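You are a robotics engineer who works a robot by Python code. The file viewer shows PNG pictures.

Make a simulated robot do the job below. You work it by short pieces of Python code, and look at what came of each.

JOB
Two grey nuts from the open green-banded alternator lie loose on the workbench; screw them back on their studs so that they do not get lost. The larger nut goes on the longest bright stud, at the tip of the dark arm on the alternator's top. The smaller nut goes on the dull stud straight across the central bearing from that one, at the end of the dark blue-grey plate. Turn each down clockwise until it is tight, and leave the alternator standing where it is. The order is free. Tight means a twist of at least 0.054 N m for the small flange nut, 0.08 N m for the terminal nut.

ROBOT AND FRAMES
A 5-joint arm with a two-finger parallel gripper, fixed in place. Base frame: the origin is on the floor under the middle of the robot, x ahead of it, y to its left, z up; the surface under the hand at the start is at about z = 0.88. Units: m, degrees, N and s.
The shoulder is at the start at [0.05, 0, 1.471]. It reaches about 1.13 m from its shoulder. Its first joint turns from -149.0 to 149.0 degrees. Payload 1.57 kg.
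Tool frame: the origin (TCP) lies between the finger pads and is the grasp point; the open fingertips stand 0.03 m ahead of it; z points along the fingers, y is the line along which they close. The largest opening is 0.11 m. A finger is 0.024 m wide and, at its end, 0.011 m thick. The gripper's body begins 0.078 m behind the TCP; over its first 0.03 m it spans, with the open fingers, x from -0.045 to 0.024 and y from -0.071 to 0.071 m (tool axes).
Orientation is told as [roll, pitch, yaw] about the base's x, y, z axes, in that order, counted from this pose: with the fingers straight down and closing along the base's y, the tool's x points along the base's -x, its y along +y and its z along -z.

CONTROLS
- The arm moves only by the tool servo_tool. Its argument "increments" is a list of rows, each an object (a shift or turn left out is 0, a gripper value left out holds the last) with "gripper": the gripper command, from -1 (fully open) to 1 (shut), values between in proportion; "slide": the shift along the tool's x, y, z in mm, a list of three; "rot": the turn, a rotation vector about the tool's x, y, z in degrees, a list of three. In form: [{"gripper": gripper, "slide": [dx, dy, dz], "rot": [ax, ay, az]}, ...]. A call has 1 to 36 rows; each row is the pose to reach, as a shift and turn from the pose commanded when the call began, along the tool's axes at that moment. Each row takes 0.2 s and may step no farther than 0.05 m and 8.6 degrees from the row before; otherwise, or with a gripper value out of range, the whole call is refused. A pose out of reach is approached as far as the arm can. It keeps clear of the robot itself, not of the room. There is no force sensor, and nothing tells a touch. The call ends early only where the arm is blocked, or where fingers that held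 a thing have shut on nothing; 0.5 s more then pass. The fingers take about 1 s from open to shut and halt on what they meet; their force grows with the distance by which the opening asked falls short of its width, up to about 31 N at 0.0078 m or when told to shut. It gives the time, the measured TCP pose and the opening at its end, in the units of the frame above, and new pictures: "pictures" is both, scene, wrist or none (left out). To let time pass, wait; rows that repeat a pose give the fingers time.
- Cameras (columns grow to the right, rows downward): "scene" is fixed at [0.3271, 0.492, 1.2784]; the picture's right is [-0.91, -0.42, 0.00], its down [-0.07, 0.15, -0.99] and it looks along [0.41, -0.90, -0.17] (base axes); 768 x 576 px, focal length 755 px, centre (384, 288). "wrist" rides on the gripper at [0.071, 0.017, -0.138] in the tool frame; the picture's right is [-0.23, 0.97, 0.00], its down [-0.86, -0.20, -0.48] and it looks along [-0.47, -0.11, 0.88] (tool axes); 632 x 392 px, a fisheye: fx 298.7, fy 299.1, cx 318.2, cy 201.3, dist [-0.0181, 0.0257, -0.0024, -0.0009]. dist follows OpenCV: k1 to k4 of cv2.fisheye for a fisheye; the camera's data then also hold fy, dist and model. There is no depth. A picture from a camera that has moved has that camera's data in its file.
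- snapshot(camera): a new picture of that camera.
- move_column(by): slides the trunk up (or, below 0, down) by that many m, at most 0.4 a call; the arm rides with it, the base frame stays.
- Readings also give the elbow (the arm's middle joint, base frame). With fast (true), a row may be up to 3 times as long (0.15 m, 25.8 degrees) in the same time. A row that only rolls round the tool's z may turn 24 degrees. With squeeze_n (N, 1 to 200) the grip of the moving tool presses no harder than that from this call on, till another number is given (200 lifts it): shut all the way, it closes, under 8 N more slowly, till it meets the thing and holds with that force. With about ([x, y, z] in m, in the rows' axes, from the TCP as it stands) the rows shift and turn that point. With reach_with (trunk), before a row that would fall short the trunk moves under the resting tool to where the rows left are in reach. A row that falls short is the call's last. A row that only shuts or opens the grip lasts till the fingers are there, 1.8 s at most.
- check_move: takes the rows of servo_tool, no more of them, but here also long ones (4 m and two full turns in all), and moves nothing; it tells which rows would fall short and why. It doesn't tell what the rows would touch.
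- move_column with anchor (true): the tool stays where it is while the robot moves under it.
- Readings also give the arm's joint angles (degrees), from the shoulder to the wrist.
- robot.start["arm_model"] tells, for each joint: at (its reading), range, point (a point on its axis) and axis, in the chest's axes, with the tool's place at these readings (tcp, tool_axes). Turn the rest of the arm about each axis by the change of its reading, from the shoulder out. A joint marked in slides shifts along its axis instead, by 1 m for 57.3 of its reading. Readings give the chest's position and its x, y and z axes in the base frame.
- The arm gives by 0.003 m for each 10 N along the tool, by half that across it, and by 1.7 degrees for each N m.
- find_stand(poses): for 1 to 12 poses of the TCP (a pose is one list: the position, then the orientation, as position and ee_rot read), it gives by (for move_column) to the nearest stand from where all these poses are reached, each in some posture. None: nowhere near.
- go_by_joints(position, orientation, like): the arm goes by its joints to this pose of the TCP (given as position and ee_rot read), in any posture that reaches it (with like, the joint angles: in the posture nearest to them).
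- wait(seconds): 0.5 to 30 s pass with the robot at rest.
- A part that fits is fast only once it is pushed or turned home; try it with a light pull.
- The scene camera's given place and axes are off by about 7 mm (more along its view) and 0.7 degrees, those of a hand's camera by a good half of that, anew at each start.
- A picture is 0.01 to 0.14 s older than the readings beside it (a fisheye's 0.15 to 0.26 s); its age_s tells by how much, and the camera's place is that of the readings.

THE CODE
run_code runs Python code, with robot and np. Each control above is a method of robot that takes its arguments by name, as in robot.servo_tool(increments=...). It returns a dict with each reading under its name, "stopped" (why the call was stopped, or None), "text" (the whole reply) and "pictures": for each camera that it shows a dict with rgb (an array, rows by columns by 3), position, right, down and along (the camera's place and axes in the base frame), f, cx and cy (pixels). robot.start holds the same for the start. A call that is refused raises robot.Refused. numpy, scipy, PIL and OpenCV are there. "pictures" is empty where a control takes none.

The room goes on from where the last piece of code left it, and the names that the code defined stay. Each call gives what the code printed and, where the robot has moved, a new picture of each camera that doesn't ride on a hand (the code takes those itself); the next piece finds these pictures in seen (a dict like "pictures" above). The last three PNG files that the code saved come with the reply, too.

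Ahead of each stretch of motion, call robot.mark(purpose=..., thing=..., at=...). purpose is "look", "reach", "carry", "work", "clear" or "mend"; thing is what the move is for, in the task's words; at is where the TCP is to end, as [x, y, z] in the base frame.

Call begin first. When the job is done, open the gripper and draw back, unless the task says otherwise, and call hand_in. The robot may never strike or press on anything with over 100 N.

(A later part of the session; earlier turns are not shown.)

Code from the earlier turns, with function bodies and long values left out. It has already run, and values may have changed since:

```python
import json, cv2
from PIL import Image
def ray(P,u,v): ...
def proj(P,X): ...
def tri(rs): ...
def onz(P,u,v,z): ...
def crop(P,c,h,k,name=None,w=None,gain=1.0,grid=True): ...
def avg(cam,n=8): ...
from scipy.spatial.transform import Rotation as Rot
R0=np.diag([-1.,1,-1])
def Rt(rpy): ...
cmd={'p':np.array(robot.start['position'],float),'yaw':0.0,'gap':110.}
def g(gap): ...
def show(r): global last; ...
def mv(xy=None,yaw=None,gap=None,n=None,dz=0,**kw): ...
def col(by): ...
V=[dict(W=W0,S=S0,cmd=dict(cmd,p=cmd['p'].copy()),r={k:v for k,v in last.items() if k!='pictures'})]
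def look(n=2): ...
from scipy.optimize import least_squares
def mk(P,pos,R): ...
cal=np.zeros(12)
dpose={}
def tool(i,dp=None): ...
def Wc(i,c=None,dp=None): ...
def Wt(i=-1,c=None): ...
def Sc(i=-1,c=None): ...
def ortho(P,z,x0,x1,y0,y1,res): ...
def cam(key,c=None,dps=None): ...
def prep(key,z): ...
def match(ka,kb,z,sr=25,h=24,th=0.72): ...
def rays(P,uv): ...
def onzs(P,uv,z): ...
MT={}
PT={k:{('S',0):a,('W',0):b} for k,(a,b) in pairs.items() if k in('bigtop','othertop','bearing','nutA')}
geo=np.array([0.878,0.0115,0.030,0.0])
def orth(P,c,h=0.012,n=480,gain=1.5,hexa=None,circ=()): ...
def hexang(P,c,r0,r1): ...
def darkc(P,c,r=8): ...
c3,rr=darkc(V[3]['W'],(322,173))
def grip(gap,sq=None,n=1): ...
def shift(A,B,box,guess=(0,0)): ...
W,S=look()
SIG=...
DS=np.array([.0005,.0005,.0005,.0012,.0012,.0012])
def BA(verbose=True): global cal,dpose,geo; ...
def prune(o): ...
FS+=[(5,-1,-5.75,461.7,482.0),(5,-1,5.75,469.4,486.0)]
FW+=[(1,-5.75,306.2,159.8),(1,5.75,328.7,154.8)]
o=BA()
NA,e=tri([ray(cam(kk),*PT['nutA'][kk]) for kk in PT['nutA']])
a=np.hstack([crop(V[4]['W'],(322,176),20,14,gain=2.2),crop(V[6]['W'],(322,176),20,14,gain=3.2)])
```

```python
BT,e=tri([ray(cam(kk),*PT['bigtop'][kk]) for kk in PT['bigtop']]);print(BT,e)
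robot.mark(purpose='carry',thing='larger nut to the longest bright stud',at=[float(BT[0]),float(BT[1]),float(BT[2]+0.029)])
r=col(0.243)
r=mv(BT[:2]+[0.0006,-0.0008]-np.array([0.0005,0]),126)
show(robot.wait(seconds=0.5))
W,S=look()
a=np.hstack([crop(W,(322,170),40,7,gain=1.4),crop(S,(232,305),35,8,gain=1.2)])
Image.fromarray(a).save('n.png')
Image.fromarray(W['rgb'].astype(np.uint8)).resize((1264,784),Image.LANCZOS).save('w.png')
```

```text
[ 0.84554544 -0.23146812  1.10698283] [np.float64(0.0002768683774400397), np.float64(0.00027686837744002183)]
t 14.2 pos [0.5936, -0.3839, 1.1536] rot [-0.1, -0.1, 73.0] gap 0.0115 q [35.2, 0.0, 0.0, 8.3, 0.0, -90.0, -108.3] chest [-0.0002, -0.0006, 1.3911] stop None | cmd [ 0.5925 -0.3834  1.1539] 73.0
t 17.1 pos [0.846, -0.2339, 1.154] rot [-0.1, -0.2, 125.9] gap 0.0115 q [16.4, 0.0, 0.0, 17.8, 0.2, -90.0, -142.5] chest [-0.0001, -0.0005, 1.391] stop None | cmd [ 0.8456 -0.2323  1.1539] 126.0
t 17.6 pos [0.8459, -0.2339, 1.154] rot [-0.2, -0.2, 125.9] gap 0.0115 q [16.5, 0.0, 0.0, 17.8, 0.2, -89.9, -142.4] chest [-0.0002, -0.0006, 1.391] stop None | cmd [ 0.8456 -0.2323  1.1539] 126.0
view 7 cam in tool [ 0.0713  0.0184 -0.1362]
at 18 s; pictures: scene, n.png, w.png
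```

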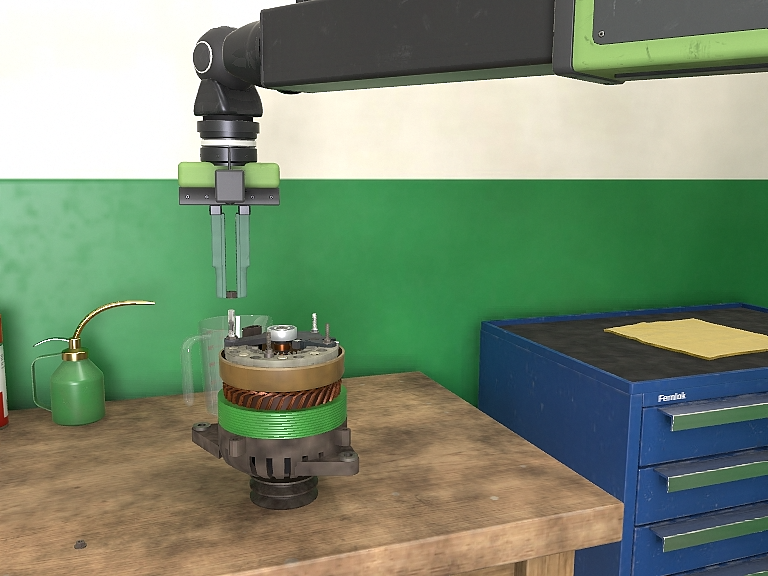

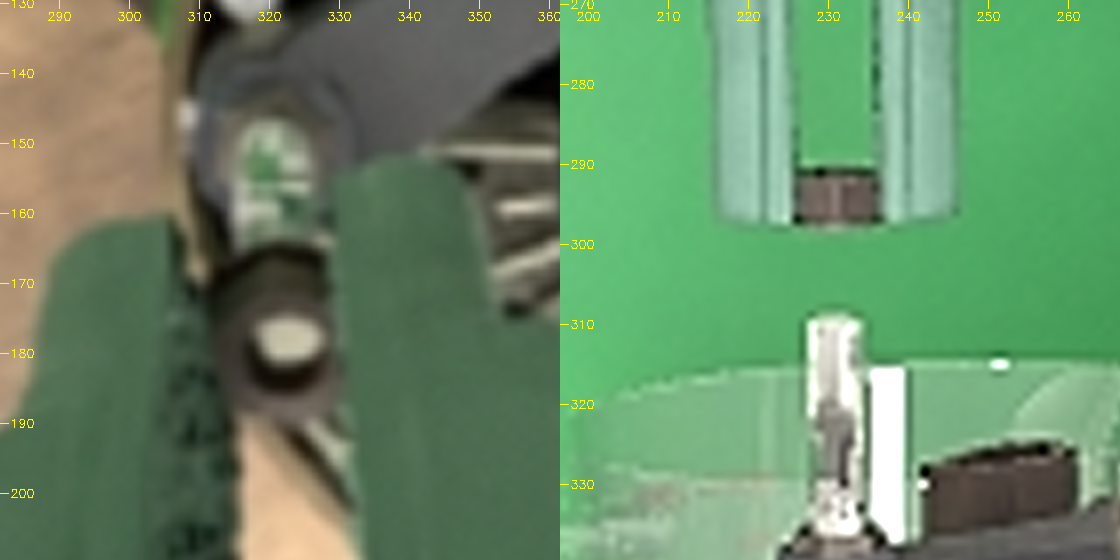

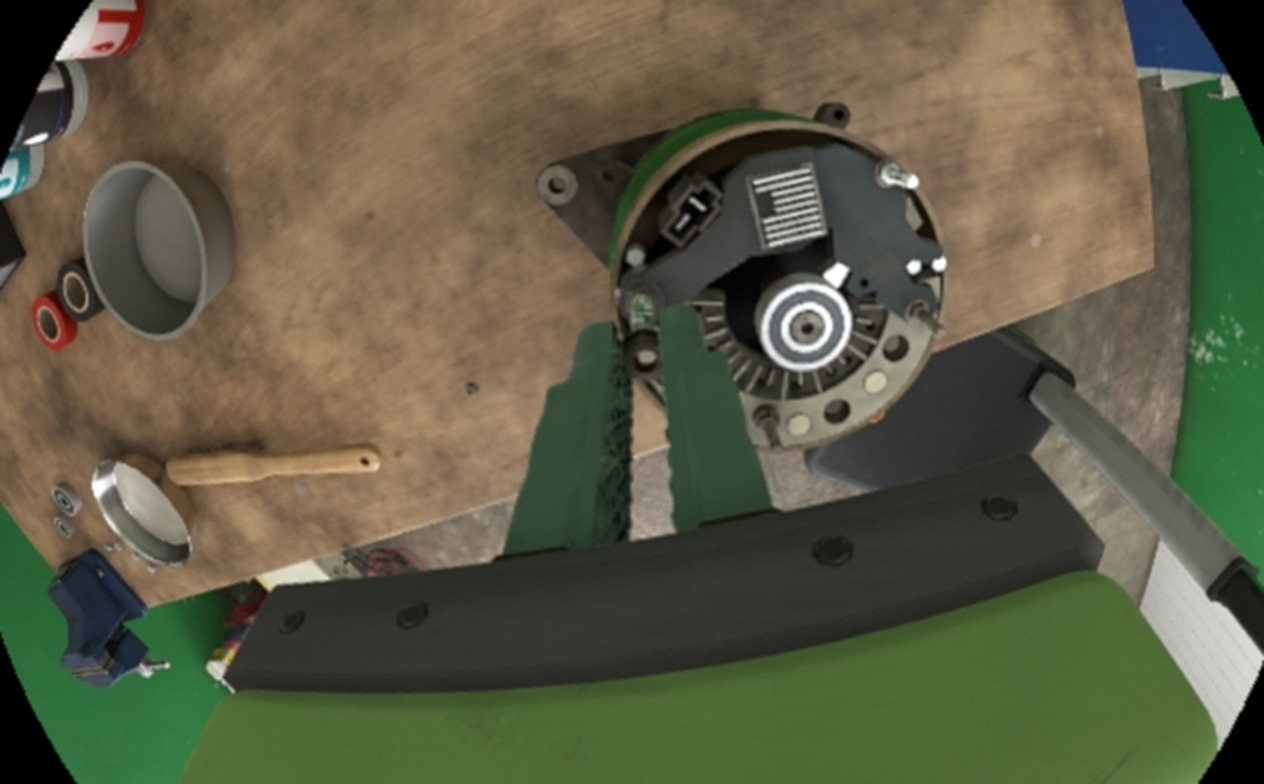

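```python
for p in [(('W',0),('W',7)),(('W',1),('W',7)),(('S',0),('W',7)),(('W',7),('W',5))]:
    MT[p]=match(*p,geo[0],sr=8,th=0.75 if p[0][0]=='W' else 0.62);print(p,len(MT[p]))
o=BA(False);prune(o);o=BA()
crop(V[7]['W'],(392,145),88,6,'w.png',gain=1.4)
a=np.hstack([crop(W,(321,163),28,12,w=20,gain=1.8),crop(S,(231,303),21,16,gain=1.1)])
Image.fromarray(a).save('n.png')
for k,ob in PT.items():
    X,e=tri([ray(cam(kk),*ob[kk]) for kk in ob]);print(k,X.round(4),proj(Wc(7),X))
```

```text
(('W', 0), ('W', 7)) 50
(('W', 1), ('W', 7)) 40
(('S', 0), ('W', 7)) 93
(('W', 7), ('W', 5)) 14
cal mm/mrad [-1.17 -2.69  3.82  2.36 -1.96 -1.31 -2.55 -2.44  1.75 -7.68  6.86 -6.8 ] 
sd [0.24 0.21 0.6  0.8  0.8  1.61 1.43 1.13 0.76 0.43 0.35 1.57 0.63 0.13 0.5  0.11] 
geo [879.61  11.61  29.92   0.8 ]
0 [ 0.3  -0.21  0.06  0.56 -0.15 -0.11]
1 [ 0.46  0.17  0.45  0.33  0.37 -6.93]
2 [ 0.27  0.02  3.06  0.12 -1.59  0.47]
3 [-0.42 -0.56  3.    0.45  1.15  0.82]
4 [0.22 0.3  3.18 0.55 1.1  0.9 ]
5 [-0.29  0.78 -0.52  0.58  0.91 -0.94]
7 [-0.07 -0.02 -0.77  0.87 -2.77  0.73]
{'prior': 0.57, 'pose': 0.7, 'W0-W1': 0.17, 'W0-W2': 0.23, 'W1-W2': 0.19, 'S0-W0': 0.18, 'S0-W1': 0.18, 'S0-W2': 0.19, 'W2-W3': 0.24, 'W1-W3': 0.23, 'W0-W3': 0.25, 'S0-W3': 0.22, 'W3-W4': 0.21, 'W3-W5': 0.38, 'W2-W5': 0.33, 'W0-W7': 0.29, 'W1-W7': 0.29, 'S0-W7': 0.2, 'W7-W5': 0.3, 'fw': 0.53, 'fs': 0.67, 'bigtop': 0.3, 'othertop': 0.22, 'bearing': 0.04, 'nutA': 0.38}
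bigtop [ 0.8456 -0.2314  1.1071] [320.81568286 167.8715522 ]
othertop [ 0.7826 -0.3171  1.094 ] [455.44511202  90.07407738]
bearing [ 0.7889 -0.2512  1.0883] [402.66192101 163.97615825]
nutA [ 0.5942 -0.3819  0.8868] [511.98361745  93.20623643]
at 18 s; pictures: w.png, n.png
```

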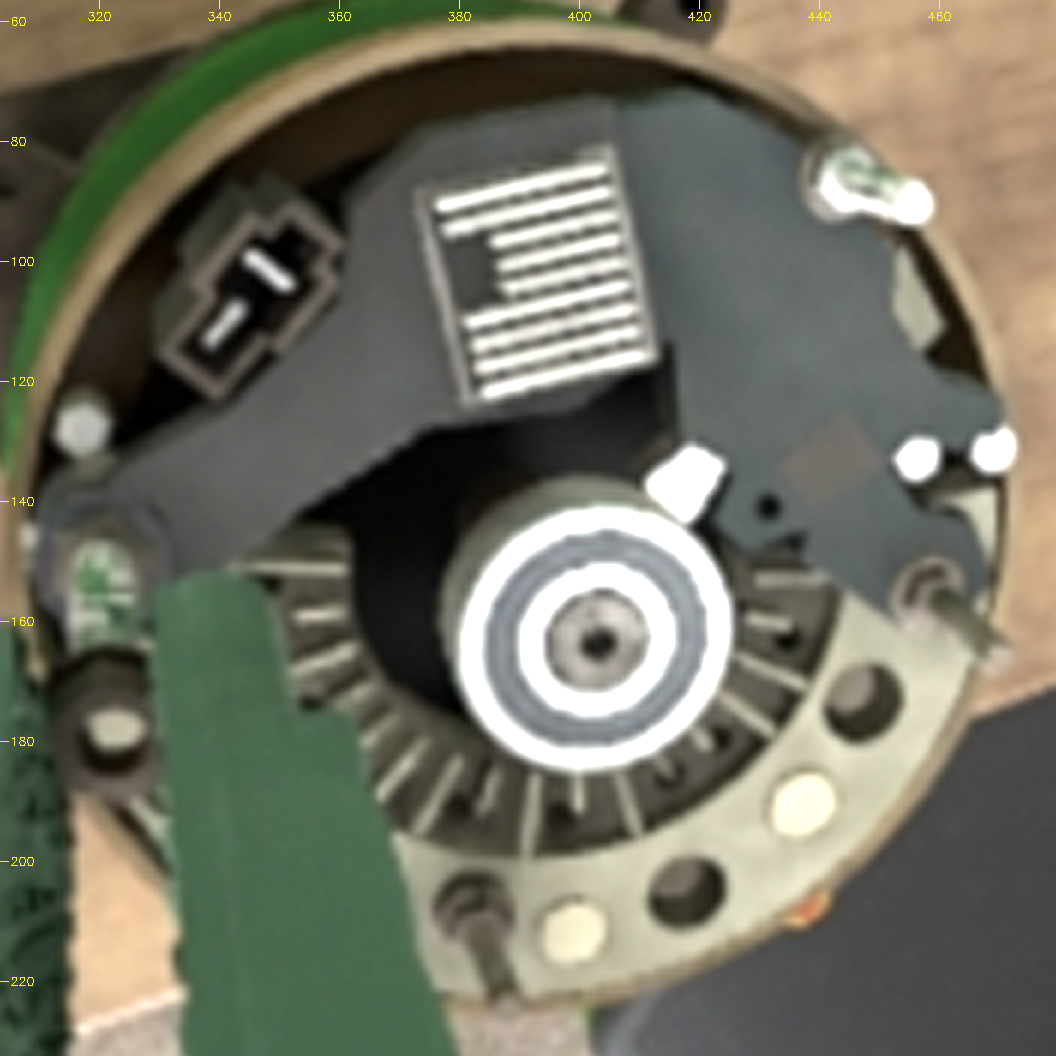

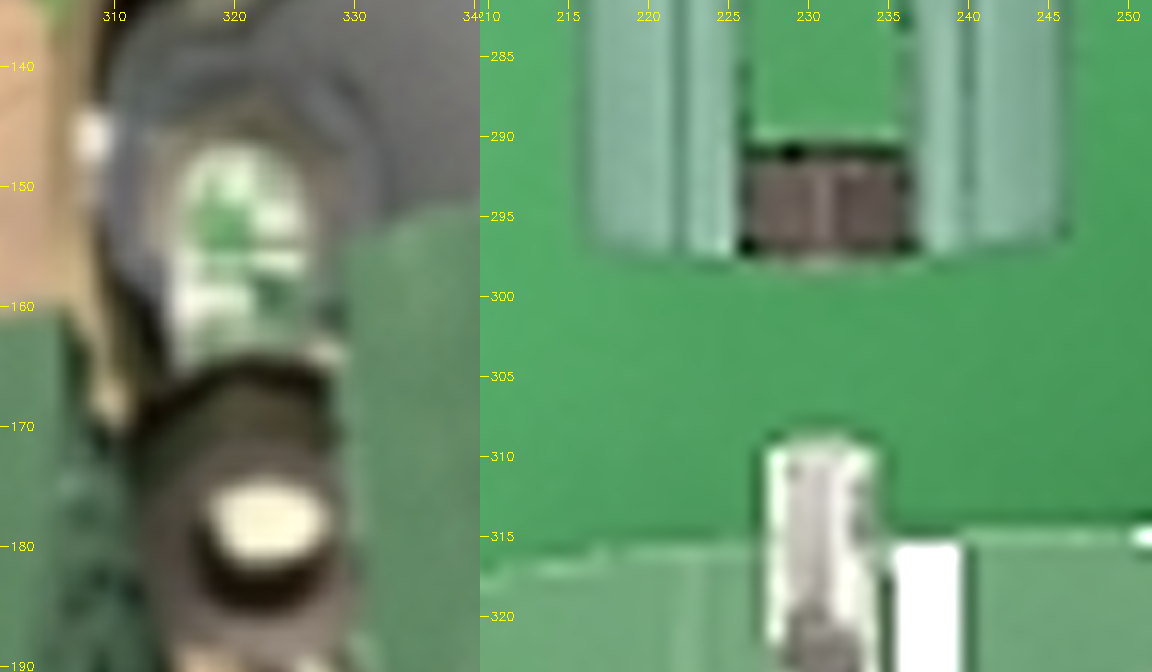

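```python
PT['bearing'][('W',7)]=(403.1,163.7);PT['othertop'][('W',7)]=(455.3,90.3)
for k,(a,b) in dict(s1=((456.3,132.8),(249.3,103.0)),s2=((469,131.3),(241,95.3)),hole=((431.6,141),(268.2,116.3)),d1=((437.3,190.5),(296,78)),d2=((399,211.8),(332.6,91)),pin=((317.2,127.5),(314.8,183))).items():
    PT[k]={('W',7):a,('W',0):b}
PT['dulltop']={('W',7):(468.5,165.3),('S',0):(326.9,323.0),('W',0):(256.5,93.5)}
FS+=[(7,-1,-5.75,225.4,297.7),(7,-1,5.75,236.9,297.7)]
o=BA()
X3={}
for k,ob in PT.items():
    X,e=tri([ray(cam(kk),*ob[kk]) for kk in ob]);X3[k]=X;print(k,(X*1000).round(1),(np.array(e)*1000).round(2))
p,R=tool(7);print(p)
print('stud top in tool',R.T@(X3['bigtop']-p)*1000)
X,e=tri([ray(Wc(7),320.7,151.5),ray(Sc(0),231.4,336.3)]);print('base',X,e,R.T@(X-p)*1000)
X,e=tri([ray(Wc(7),322.0,180.1),ray(Sc(0),231.0,290.8)]);print('nut top',X,e,R.T@(X-p)*1000)
X,e=tri([ray(Wc(7),339.5,122.5),ray(Sc(0),245,329)]);print('connector corner',X,e,R.T@(X-p)*1000)
X,e=tri([ray(Wc(7),330,113.5),ray(Sc(0),242,327.5)]);print('connector corner',X,e,R.T@(X-p)*1000)
X,e=tri([ray(Wc(7),236,193.5),ray(Sc(0),80,543)]);print('nutB',X,e)
```

```text
cal mm/mrad [-1.19 -2.69  3.82  2.26 -1.89 -1.36 -2.6  -2.64  1.69 -7.68  6.82 -6.73] 
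sd [0.24 0.2  0.58 0.77 0.79 1.6  1.42 1.11 0.75 0.43 0.35 1.57 0.62 0.13 0.5  0.1 ] 
geo [879.65  11.6   29.92   0.79]
0 [ 0.29 -0.27  0.05  0.52 -0.11 -0.14]
1 [ 0.48  0.15  0.45  0.43  0.33 -6.93]
2 [ 0.27  0.01  3.09  0.18 -1.67  0.47]
3 [-0.42 -0.57  3.03  0.5   1.05  0.82]
4 [0.22 0.3  3.21 0.6  1.   0.9 ]
5 [-0.29  0.77 -0.48  0.61  0.83 -0.94]
7 [-0.02  0.08 -0.81  0.71 -2.6   0.71]
{'prior': 0.57, 'pose': 0.69, 'W0-W1': 0.17, 'W0-W2': 0.23, 'W1-W2': 0.19, 'S0-W0': 0.18, 'S0-W1': 0.18, 'S0-W2': 0.19, 'W2-W3': 0.24, 'W1-W3': 0.23, 'W0-W3': 0.25, 'S0-W3': 0.22, 'W3-W4': 0.21, 'W3-W5': 0.38, 'W2-W5': 0.33, 'W0-W7': 0.3, 'W1-W7': 0.29, 'S0-W7': 0.2, 'W7-W5': 0.31, 'fw': 0.54, 'fs': 0.67, 'bigtop': 0.28, 'othertop': 0.26, 'bearing': 0.17, 'nutA': 0.37, 's1': 0.23, 's2': 0.01, 'hole': 0.07, 'd1': 0.29, 'd2': 0.06, 'pin': 0.18, 'dulltop': 0.6}
bigtop [ 845.6 -231.5 1107.1] [0.25 0.25]
othertop [ 782.6 -317.  1094. ] [0.12 0.28 0.18]
bearing [ 788.8 -251.3 1088.2] [0.09 0.08 0.16]
nutA [ 594.2 -381.9  886.8] [0.38 0.17 0.22 0.45 0.31]
s1 [ 750.6 -289.7 1066.8] [0.18 0.18]
s2 [ 740.3 -296.2 1066.2] [0.01 0.01]
hole [ 768.8 -274.  1070.4] [0.06 0.06]
d1 [ 738.  -237.4 1066.7] [0.23 0.23]
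d2 [ 759.4 -205.  1066.3] [0.05 0.05]
pin [ 854.5 -245.6 1066.8] [0.14 0.14]
dulltop [ 741.1 -274.  1092.9] [0.54 0.48 0.34]
[ 0.84588158 -0.23381592  1.1531921 ]
stud top in tool [-1.94913116 -0.85976326 46.1013143 ]
base [ 0.84577576 -0.23136477  1.07526044] [np.float64(6.883362424285887e-05), np.float64(6.88336242428953e-05)] [-1.84888931 -0.88426872 77.94333333]
nut top [ 0.84585475 -0.23305117  1.1295731 ] [np.float64(0.00017722110784976726), np.float64(0.00017722110785002763)] [-0.57498057 -0.28508056 23.62267398]
connector corner [ 0.84343941 -0.25761409  1.07914089] [np.float64(0.00099514387983301), np.float64(0.0009951438798331022)] [18.02193102 16.39039059 73.9084795 ]
connector corner [ 0.851563   -0.26151569  1.07937855] [np.float64(0.00011947954921251778), np.float64(0.00011947954921232747)] [25.94826952 12.10192645 73.67650184]
nutB [ 0.91546654 -0.05419061  0.88210396] [np.float64(0.0008352853094928814), np.float64(0.0008352853094927775)]
at 18 s; pictures: none, as the robot has not moved
```

```python
r=mv(cmd['p'][:2]+[-0.00026,0.0013],n=2)
r=col(-0.012)
show(robot.wait(seconds=0.5))
W,S=look()
def pair(W,S,sc=(231,310),name='n.png',gw=1.8):
    a=np.hstack([crop(W,(321,170),28,12,w=20,gain=gw),crop(S,sc,28,12,w=24,gain=1.15)])
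    Image.fromarray(a).save(name)
pair(W,S)
def locate(i,ref=7,verbose=True):
    # pose of view i from bench texture and alternator features of view ref
    ms=[(('W',j),match(('W',j),('W',i),geo[0],sr=8,th=0.8)) for j in ([ref] if np.isscalar(ref) else ref)]
    ms=[(k,m) for k,m in ms if len(m)]
    Xs=[onzs(cam(k),m[:,:2],geo[0]) for k,m in ms];uv=[m[:,2:] for k,m in ms]
    nb=sum(len(x) for x in Xs);r0=ref if np.isscalar(ref) else ref[0];used=[]
    for k in ('bearing','s1','s2','hole','d1','d2','pin'):
        h=0.012 if k=='bearing' else 0.006
        A=orth0(Wc(7),X3[k],h);B=orth0(Wc(i),X3[k],h+0.004)
        cc=cv2.matchTemplate(B,A,cv2.TM_CCOEFF_NORMED);j,ii=np.unravel_index(cc.argmax(),cc.shape)
        if cc.max()<0.88: continue
        c0=(cc.shape[0]-1)/2
        Xs.append(X3[k][None]);uv.append(proj(Wc(i),X3[k]+[(ii-c0)*1e-4,-(j-c0)*1e-4,0])[None]);used.append(k)
    Xs=np.vstack(Xs);uv=np.vstack(uv);wt=np.r_[np.full(nb,1/0.4),np.full(len(used),1/0.2)][:,None]
    def res(x):
        d=x/1000;return np.r_[((proj(Wc(i,None,d),Xs)-uv)*wt).ravel(),d/np.array([.001,.001,.002,.003,.003,.01])]
    s=least_squares(res,np.zeros(6),loss='soft_l1');dpose[i]=s.x/1000
    p,R=tool(i)
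    if verbose: print('loc',i,nb,used,'rms',np.sqrt(np.mean(s.fun**2)).round(2),'p',(p*1000).round(2),Rot.from_matrix(R@R0.T).as_euler('xyz',degrees=True).round(2),'tip',((p+R@[0,0,.03])*1000).round(2))
    return p,R
def orth0(P,c,h):
    n=int(round(h/1e-4));a=np.arange(-n,n+1)*1e-4;X,Y=np.meshgrid(c[0]+a,c[1]-a)
    uv=proj(P,np.stack([X.ravel(),Y.ravel(),np.full(X.size,c[2])],1)).reshape(*X.shape,2).astype(np.float32)
    return cv2.remap(P['rgb'].mean(2).astype(np.float32),uv[...,0],uv[...,1],cv2.INTER_CUBIC)
p,R=locate(8)
print('stud top in tool',R.T@(X3['bigtop']-p)*1000)
```

```text
t 18.3 pos [0.8466, -0.2315, 1.1541] rot [-0.1, -0.2, 125.8] gap 0.0115 q [16.2, 0.0, 0.0, 17.7, 0.2, -89.9, -142.2] chest [-0.0002, -0.0006, 1.391] stop None | cmd [ 0.8454 -0.231   1.1539] 126.0
t 19.0 pos [0.8473, -0.2302, 1.1411] rot [-0.1, -0.2, 125.9] gap 0.0115 q [16.2, 0.0, 0.0, 17.7, 0.2, -89.9, -142.2] chest [-0.0002, -0.0002, 1.3795] stop None | cmd [ 0.8454 -0.231   1.1419] 126.0
t 19.5 pos [0.8472, -0.2303, 1.1413] rot [-0.1, -0.2, 125.8] gap 0.0115 q [16.2, 0.0, 0.0, 17.7, 0.2, -89.9, -142.2] chest [-0.0003, -0.0002, 1.3797] stop None | cmd [ 0.8454 -0.231   1.1419] 126.0
view 8 cam in tool [ 0.0711  0.018  -0.1387]
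loc 8 213 ['bearing', 's1', 's2', 'hole', 'd1', 'd2', 'pin'] rms 0.4 p [ 845.94 -230.4  1141.56] [ -0.32  -0.11 125.9 ] tip [ 846.04 -230.25 1111.56]
stud top in tool [ 0.73242825  1.10765107 34.44683103]
at 20 s; pictures: scene, n.png
```

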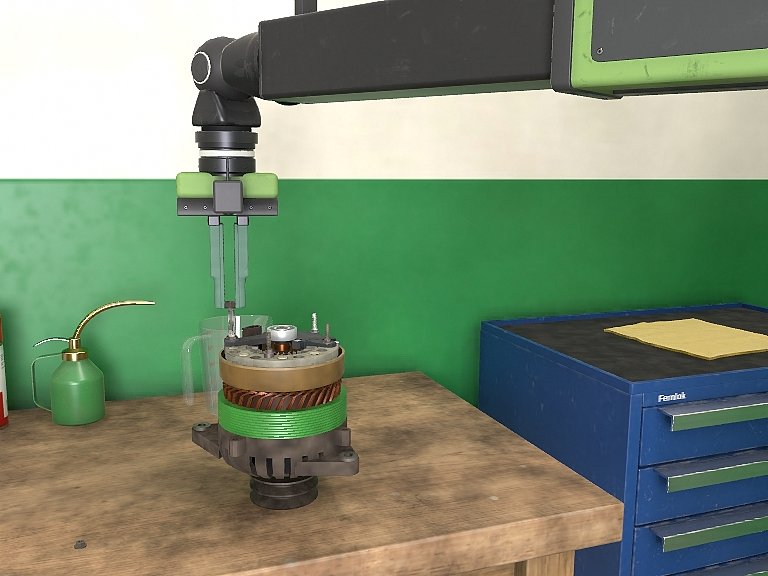

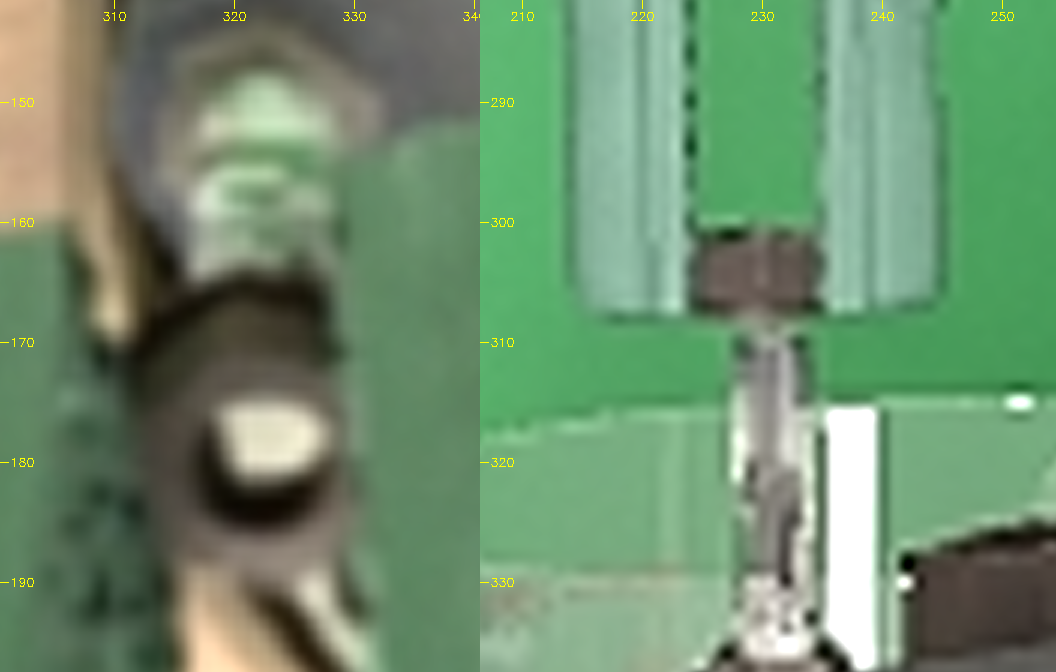

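```python
def nudge(d,n=4):
    R=Rt([0,0,cmd['yaw']]);d=np.array([d[0],d[1],0.])/1000
    rows=[{'slide':[float(x) for x in R.T@d*1000*min(1,(i+1)/2)]} for i in range(n)]
    r=robot.servo_tool(increments=rows);cmd['p']=cmd['p']+d;show(r);return r
nudge((-0.2,-1.4))
W,S=look();pair(W,S)
p,R=locate(len(V)-1)
print('stud top in tool',R.T@(X3['bigtop']-p)*1000)
```

```text
t 20.4 pos [0.8476, -0.2308, 1.1408] rot [-0.2, -0.2, 125.9] gap 0.0115 q [16.3, 0.0, 0.0, 17.7, 0.3, -89.9, -142.2] chest [-0.0003, -0.0002, 1.3797] stop None | cmd [ 0.8452 -0.2324  1.1419] 126.0
view 9 cam in tool [ 0.071   0.0178 -0.1373]
loc 9 212 ['bearing', 's1', 's2', 'hole', 'd1', 'd2', 'pin'] rms 0.38 p [ 846.33 -231.29 1141.53] [ -0.33  -0.13 125.91] tip [ 846.43 -231.13 1111.54]
stud top in tool [-0.20735455  0.91141548 34.42850507]
at 20 s; pictures: scene, n.png
```

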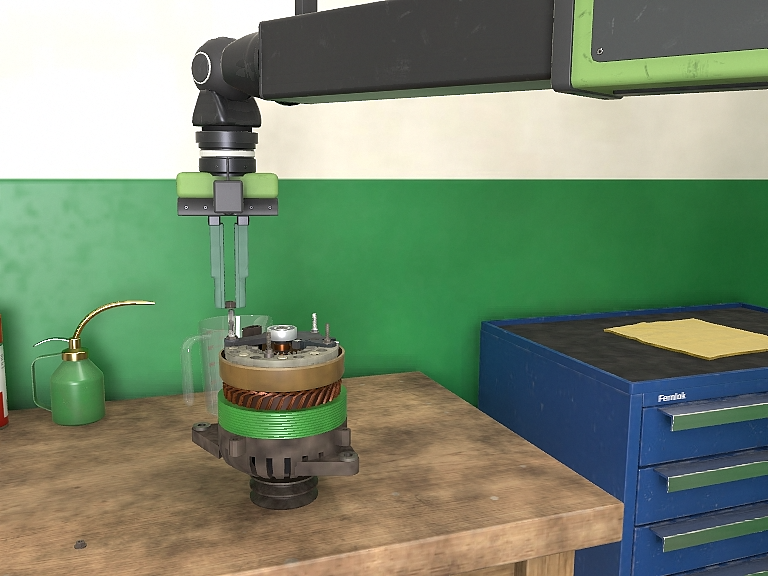

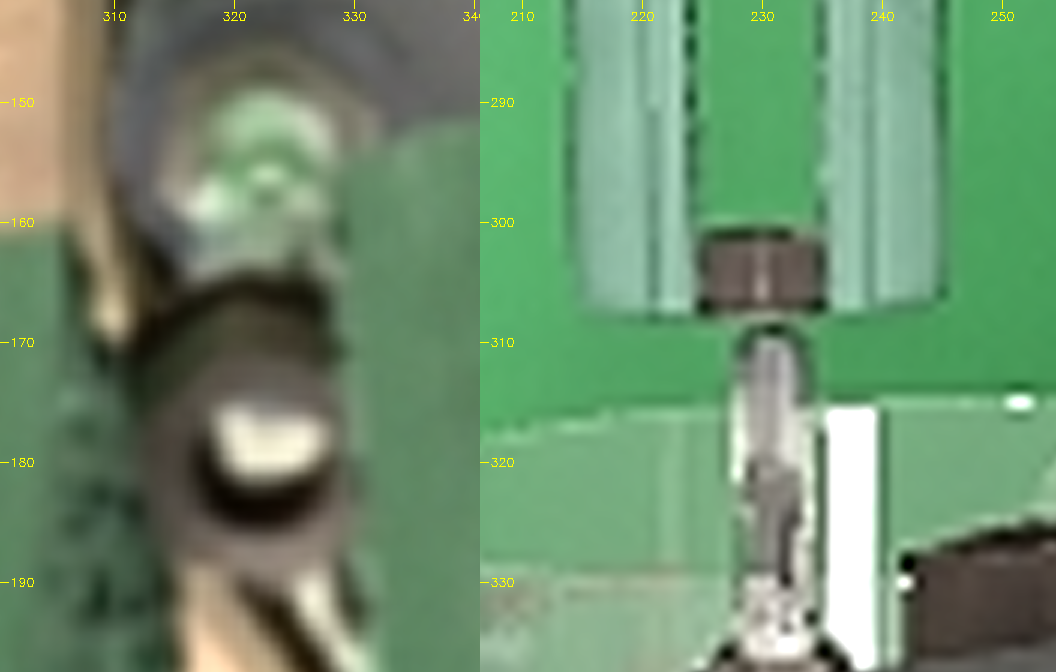

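```python
nudge((-0.55,-0.95),3)
W,S=look();pair(W,S)
p,R=locate(len(V)-1)
print('stud top in tool',R.T@(X3['bigtop']-p)*1000)
```

```text
t 21.1 pos [0.8458, -0.233, 1.141] rot [-0.2, -0.2, 125.9] gap 0.0115 q [16.4, 0.0, 0.0, 17.7, 0.3, -89.9, -142.3] chest [-0.0003, -0.0002, 1.3797] stop None | cmd [ 0.8446 -0.2333  1.1419] 126.0
view 10 cam in tool [ 0.0711  0.0173 -0.1369]
loc 10 212 ['bearing', 's1', 's2', 'hole', 'd1', 'd2', 'pin'] rms 0.35 p [ 846.26 -232.34 1141.47] [ -0.34  -0.12 125.91] tip [ 846.37 -232.19 1111.47]
stud top in tool [-1.02189682  0.23867921 34.37203052]
at 21 s; pictures: scene, n.png
```

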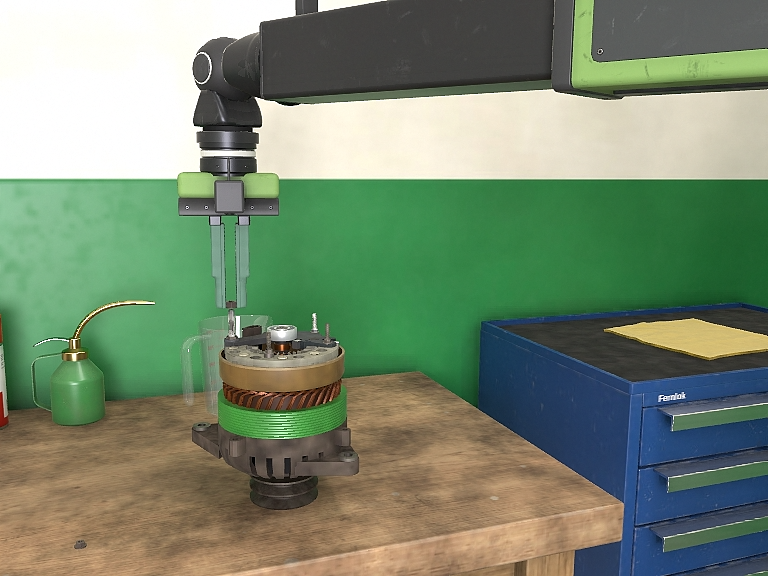

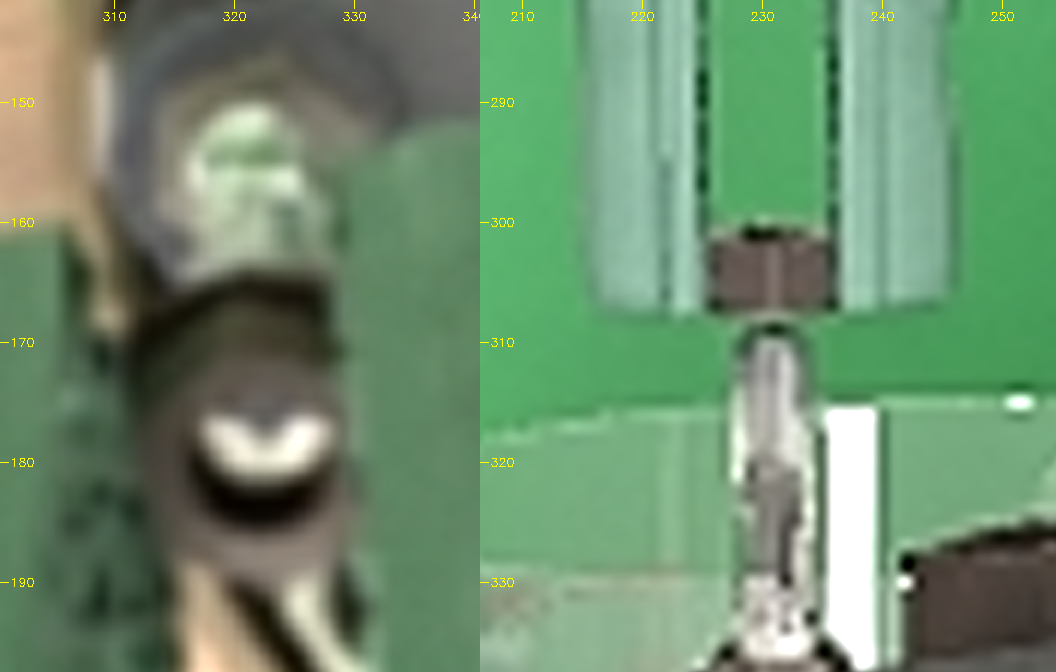

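```python
r=col(-0.005)
show(robot.wait(seconds=0.5))
W,S=look();pair(W,S)
p,R=locate(len(V)-1)
print('stud top in tool',R.T@(X3['bigtop']-p)*1000)
```

```text
t 21.8 pos [0.8463, -0.2332, 1.1372] rot [-0.2, -0.2, 125.9] gap 0.0115 q [16.4, 0.0, 0.0, 17.7, 0.3, -89.9, -142.3] chest [0.0005, -0.0, 1.3735] stop None | cmd [ 0.8446 -0.2333  1.1369] 126.0
t 22.3 pos [0.8462, -0.2332, 1.1373] rot [-0.2, -0.2, 125.8] gap 0.0115 q [16.4, 0.0, 0.0, 17.7, 0.3, -89.9, -142.3] chest [0.0005, -0.0, 1.3735] stop None | cmd [ 0.8446 -0.2333  1.1369] 126.0
view 11 cam in tool [ 0.0708  0.0173 -0.135 ]
loc 11 208 ['bearing', 's1', 's2', 'hole', 'd1', 'd2', 'pin'] rms 0.42 p [ 845.68 -232.76 1136.15] [ -0.35  -0.11 125.91] tip [ 845.8  -232.61 1106.15]
stud top in tool [-1.03938267 -0.50099271 29.05600799]
at 22 s; pictures: scene, n.png
```

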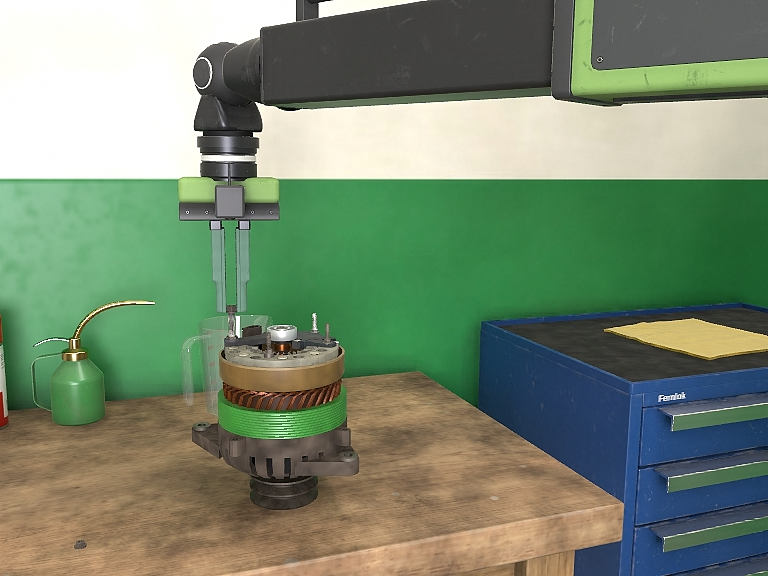

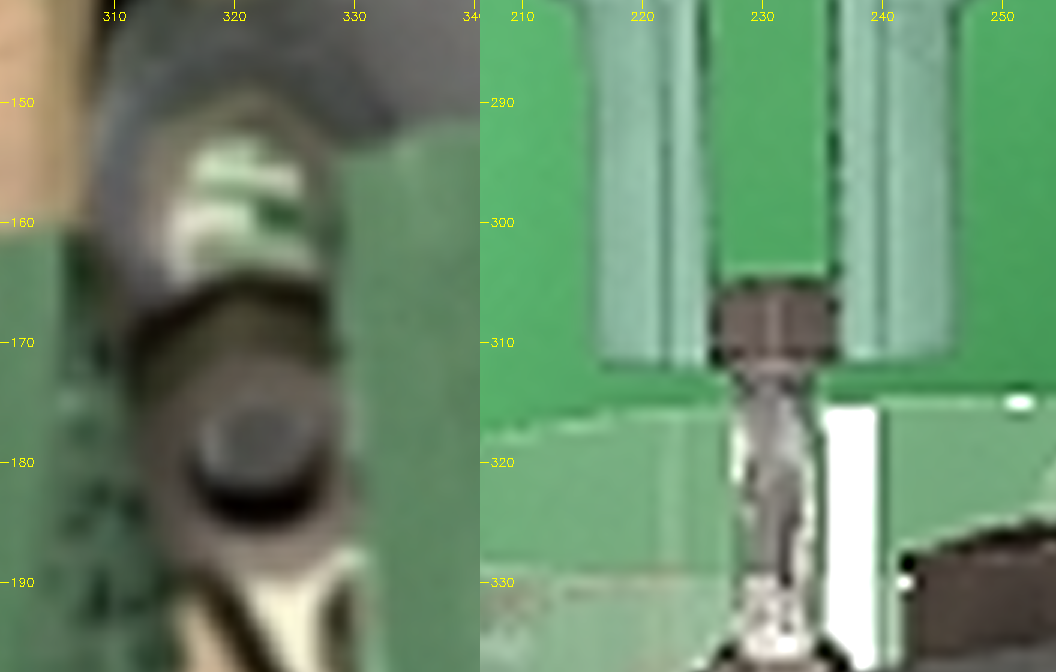

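```python
def settle_look(stud='bigtop',sc=(231,315),ref=7):
    show(robot.wait(seconds=0.5))
    W,S=look();pair(W,S,sc)
    p,R=locate(len(V)-1,ref)
    print('stud top in tool',(R.T@(X3[stud]-p)*1000).round(2),'actual-cmd',((p-cmd['p'])*1000).round(2))
    return W,S,p,R
r=col(-0.0025)
W,S,p,R=settle_look()
```

```text
t 23.0 pos [0.8468, -0.2322, 1.1347] rot [-0.2, -0.2, 125.8] gap 0.0115 q [16.4, 0.0, 0.0, 17.7, 0.3, -89.9, -142.3] chest [-0.0002, -0.0002, 1.372] stop None | cmd [ 0.8446 -0.2333  1.1344] 126.0
t 23.5 pos [0.8468, -0.2322, 1.1347] rot [-0.2, -0.2, 125.8] gap 0.0115 q [16.4, 0.0, 0.0, 17.7, 0.3, -89.9, -142.3] chest [-0.0002, -0.0002, 1.372] stop None | cmd [ 0.8446 -0.2333  1.1344] 126.0
view 12 cam in tool [ 0.0716  0.0186 -0.1362]
loc 12 213 ['bearing', 's1', 's2', 'hole', 'd1', 'd2', 'pin'] rms 0.47 p [ 845.69 -232.7  1134.03] [ -0.34  -0.1  125.91] tip [ 845.8  -232.55 1104.03]
stud top in tool [-1.   -0.48 26.93] actual-cmd [ 1.05  0.62 -0.37]
at 23 s; pictures: scene, n.png
```

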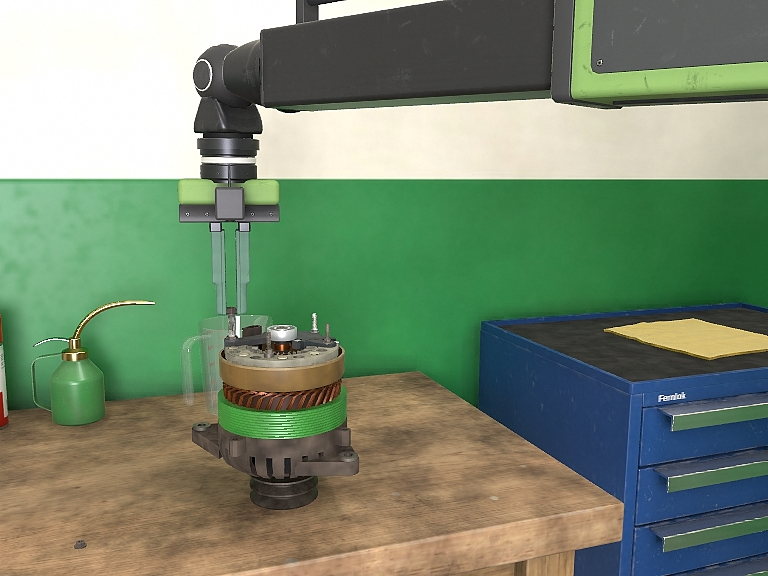

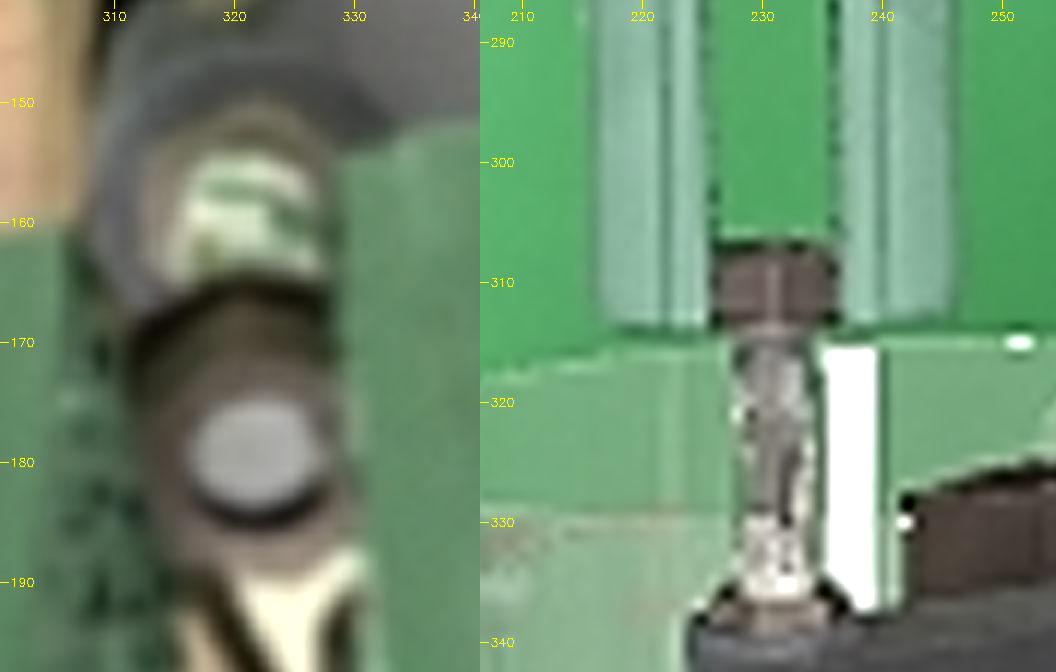

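```python
for k in range(4):
    r=col(-0.003)
    W,S,p,R=settle_look()
    if (p-cmd['p'])[2]>0.0002: break
    print('nut vs hand',shift(V[12]['S'],S,(214,235,248,290),(0,2.55*(k+1))))
```

```text
t 24.2 pos [0.8462, -0.233, 1.1313] rot [-0.2, -0.2, 125.9] gap 0.0115 q [16.4, 0.0, 0.0, 17.7, 0.3, -89.9, -142.3] chest [0.0003, -0.0007, 1.3688] stop None | cmd [ 0.8446 -0.2333  1.1314] 126.0
t 24.7 pos [0.8462, -0.2331, 1.1314] rot [-0.2, -0.2, 125.8] gap 0.0115 q [16.4, 0.0, 0.0, 17.7, 0.3, -89.9, -142.3] chest [0.0003, -0.0007, 1.3689] stop None | cmd [ 0.8446 -0.2333  1.1314] 126.0
view 13 cam in tool [ 0.0718  0.0181 -0.1354]
loc 13 212 ['bearing', 's1', 's2', 'hole', 'd1', 'd2', 'pin'] rms 0.54 p [ 845.78 -232.61 1130.64] [ -0.36  -0.09 125.9 ] tip [ 845.9  -232.47 1100.64]
stud top in tool [-0.99 -0.37 23.54] actual-cmd [ 1.14  0.7  -0.76]
nut vs hand (array([-0.09,  3.17], dtype=float32), 0.973)
t 25.6 pos [0.8472, -0.2317, 1.1282] rot [-0.1, -0.1, 125.9] gap 0.0116 q [16.3, 0.0, 0.0, 17.8, 0.1, -89.9, -142.3] chest [-0.0012, 0.0001, 1.367] stop None | cmd [ 0.8446 -0.2333  1.1284] 126.0
t 26.1 pos [0.8472, -0.2316, 1.1282] rot [0.1, 0.0, 126.0] gap 0.0115 q [16.3, 0.0, 0.0, 17.8, 0.0, -90.0, -142.2] chest [-0.0013, 0.0001, 1.3669] stop None | cmd [ 0.8446 -0.2333  1.1284] 126.0
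view 14 cam in tool [ 0.0714  0.0197 -0.1362]
loc 14 214 ['bearing', 's1', 's2', 'hole', 'd1', 'd2', 'pin'] rms 0.58 p [ 845.94 -231.72 1128.17] [ -0.12   0.05 125.92] tip [ 846.01 -231.7  1098.17]
stud top in tool [-0.42  0.19 21.06] actual-cmd [ 1.31  1.6  -0.23]
nut vs hand (array([-0.68,  5.4 ], dtype=float32), 0.943)
t 26.8 pos [0.8472, -0.2324, 1.1258] rot [0.0, 0.0, 126.0] gap 0.0116 q [16.3, 0.0, 0.0, 17.8, 0.1, -90.0, -142.3] chest [0.0005, 0.0005, 1.3638] stop None | cmd [ 0.8446 -0.2333  1.1254] 126.0
t 27.3 pos [0.8472, -0.2324, 1.1257] rot [0.1, 0.0, 126.0] gap 0.0116 q [16.3, 0.0, 0.0, 17.8, 0.1, -90.1, -142.3] chest [0.0007, 0.0006, 1.3638] stop None | cmd [ 0.8446 -0.2333  1.1254] 126.0
view 15 cam in tool [ 0.0709  0.0192 -0.1363]
loc 15 205 ['bearing', 's1', 's2', 'hole', 'd1', 'd2', 'pin'] rms 0.59 p [ 846.01 -232.15 1125.58] [ -0.12  -0.04 125.92] tip [ 846.05 -232.09 1095.58]
stud top in tool [-0.78 -0.01 18.48] actual-cmd [1.37 1.17 0.18]
nut vs hand (array([-0.59,  6.91], dtype=float32), 0.935)
t 28.1 pos [0.8463, -0.2326, 1.1223] rot [0.1, 0.0, 126.0] gap 0.0117 q [16.3, 0.0, 0.0, 17.8, 0.0, -90.0, -142.2] chest [-0.0011, 0.0007, 1.3605] stop None | cmd [ 0.8446 -0.2333  1.1224] 126.0
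t 28.6 pos [0.8464, -0.2327, 1.1223] rot [0.1, 0.0, 125.9] gap 0.0116 q [16.3, 0.0, 0.0, 17.8, 0.0, -90.1, -142.2] chest [-0.0011, 0.0008, 1.3606] stop None | cmd [ 0.8446 -0.2333  1.1224] 126.0
view 16 cam in tool [ 0.072   0.0181 -0.1372]
loc 16 206 ['bearing', 's1', 's2', 'hole', 'd1', 'd2', 'pin'] rms 0.65 p [ 845.86 -232.03 1122.99] [ -0.1   -0.06 125.9 ] tip [ 845.88 -231.97 1092.99]
stud top in tool [-0.59 -0.08 15.89] actual-cmd [1.22 1.29 0.59]
at 29 s; pictures: scene, n.png
```

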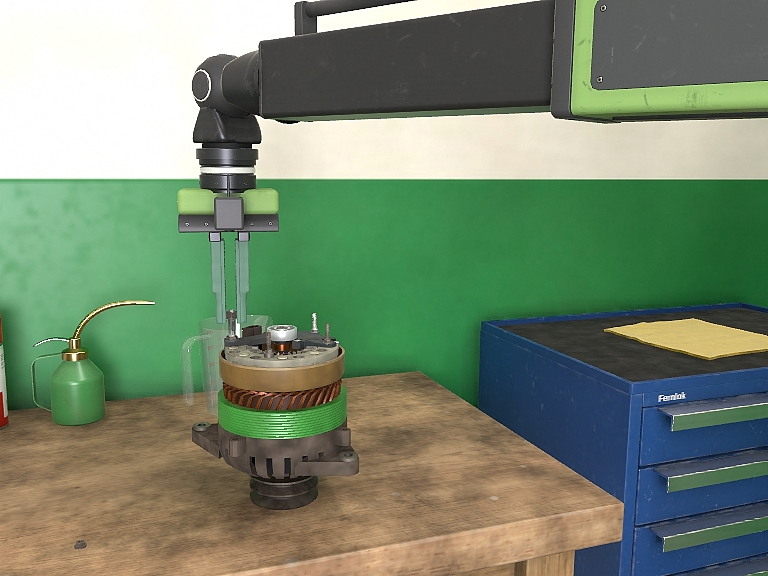

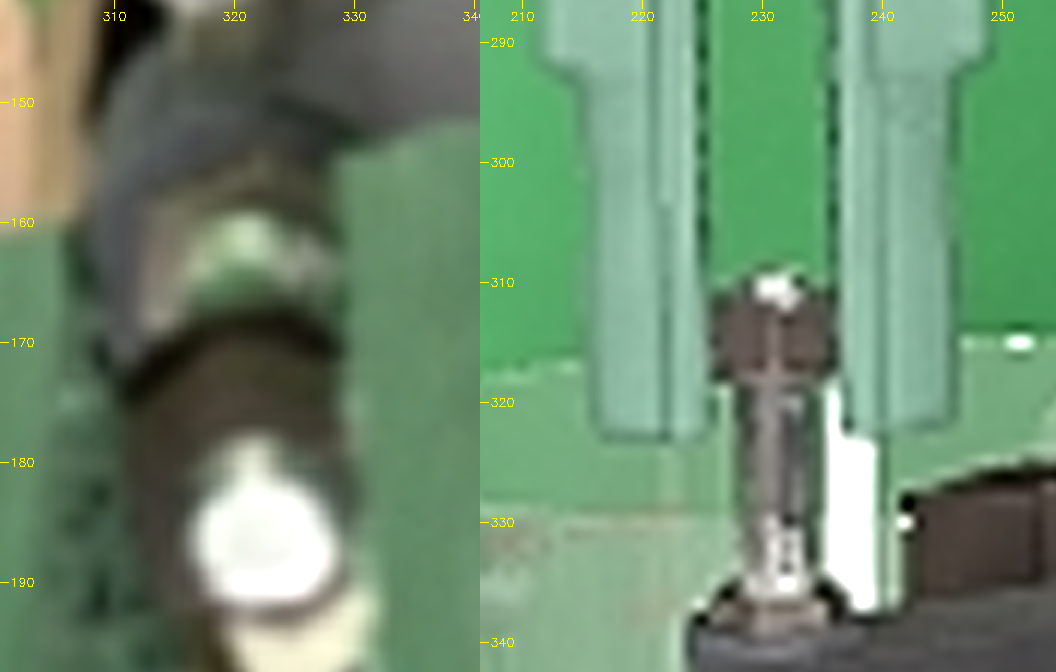

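```python
robot.mark(purpose='work',thing='screw the larger nut down the longest bright stud',at=[0.8456,-0.2315,1.108])
def turn(deg,step=22,d=None,**kw):
    # deg>0 is clockwise from above
    R=Rt([0,0,cmd['yaw']]);rows=[];a=0;sg=np.sign(deg);T=abs(deg)
    sl=[0.,0.,0.]
    if d is not None:
        d=np.array([d[0],d[1],0.])
        for i in range(1,5):
            a+=8;sl=[float(x) for x in R.T@d*i/4];rows.append({'slide':sl,'rot':[0,0,float(sg*a)]})
        cmd['p']=cmd['p']+d/1000
    n=int(np.ceil((T-a)/step+1));w=np.ones(n);w[0]=w[-1]=0.5
    for x in a+np.cumsum(w)/w.sum()*(T-a): rows.append({'slide':sl,'rot':[0,0,float(sg*x)]})
    r=robot.servo_tool(increments=rows,**kw);cmd['yaw']-=deg;show(r);return r
r=turn(300,15,d=(0,0.8))
W,S,p,R=settle_look()
```

```text
t 33.9 pos [0.8467, -0.2317, 1.1229] rot [-0.1, 0.1, -173.9] gap 0.0115 q [16.3, 0.0, 0.0, 17.7, 0.1, -90.0, 157.7] chest [0.0008, -0.0001, 1.3599] stop None | cmd [ 0.8446 -0.2325  1.1224] -174.0
t 34.4 pos [0.8467, -0.2317, 1.1229] rot [-0.1, 0.1, -173.9] gap 0.0115 q [16.3, 0.0, 0.0, 17.7, 0.1, -90.0, 157.7] chest [0.0008, -0.0001, 1.3599] stop None | cmd [ 0.8446 -0.2325  1.1224] -174.0
view 17 cam in tool [ 0.0694  0.0176 -0.1364]
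loc 17 43 ['pin'] rms 1.67 p [ 844.41 -232.02 1122.92] [  -0.17    0.28 -174.18] tip [ 844.54 -231.92 1092.92]
stud top in tool [ 1.16 -0.38 15.82] actual-cmd [-0.23  0.49  0.52]
at 34 s; pictures: scene, n.png
```

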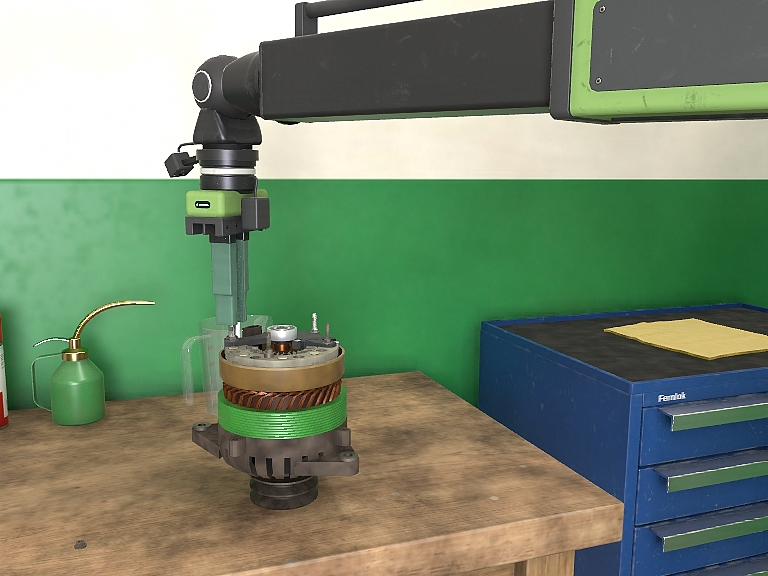

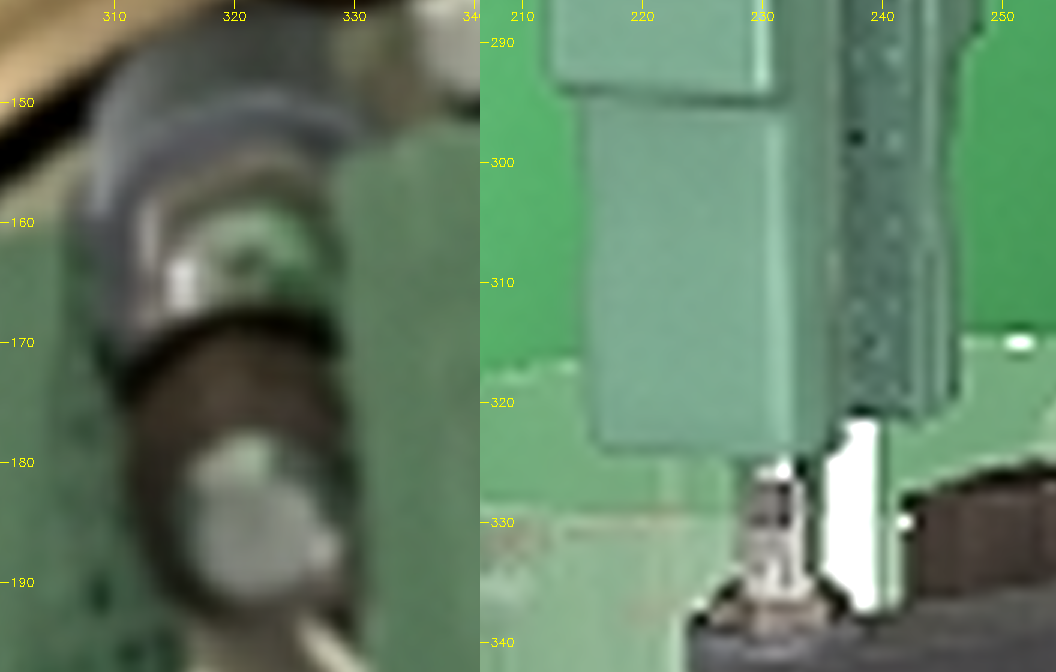

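```python
print('alt shift',shift(V[0]['S'],S,(185,400,365,500)),shift(V[0]['S'],S,(300,305,340,350)),shift(V[0]['S'],S,(330,445,365,480)))
print('arm',shift(V[16]['S'],S,(195,55,300,130)))
print('flange',shift(V[16]['W'],W,(313,166,329,176)))
Image.fromarray(np.vstack([V[16]['W']['rgb'],W['rgb']]).astype(np.uint8)).resize((948,1176),Image.LANCZOS).save('w.png')
Image.fromarray(np.hstack([crop(V[i]['S'],(231,320),22,12,w=10,gain=1.2) for i in (12,13,14,15,16)])).save('n.png')
Image.fromarray(np.hstack([crop(V[i]['W'],(321,176),22,10,w=12,gain=2) for i in (13,14,15,16,17)])).save('n2.png')
```

```text
alt shift (array([-0.06,  0.  ], dtype=float32), 0.998) (array([ 0.03, -0.02], dtype=float32), 0.987) (array([-0.09,  0.13], dtype=float32), 0.996)
arm (array([0.4 , 0.92], dtype=float32), 0.993)
flange (array([-0.27, -0.3 ], dtype=float32), 0.949)
at 34 s; pictures: w.png, n.png, n2.png
```

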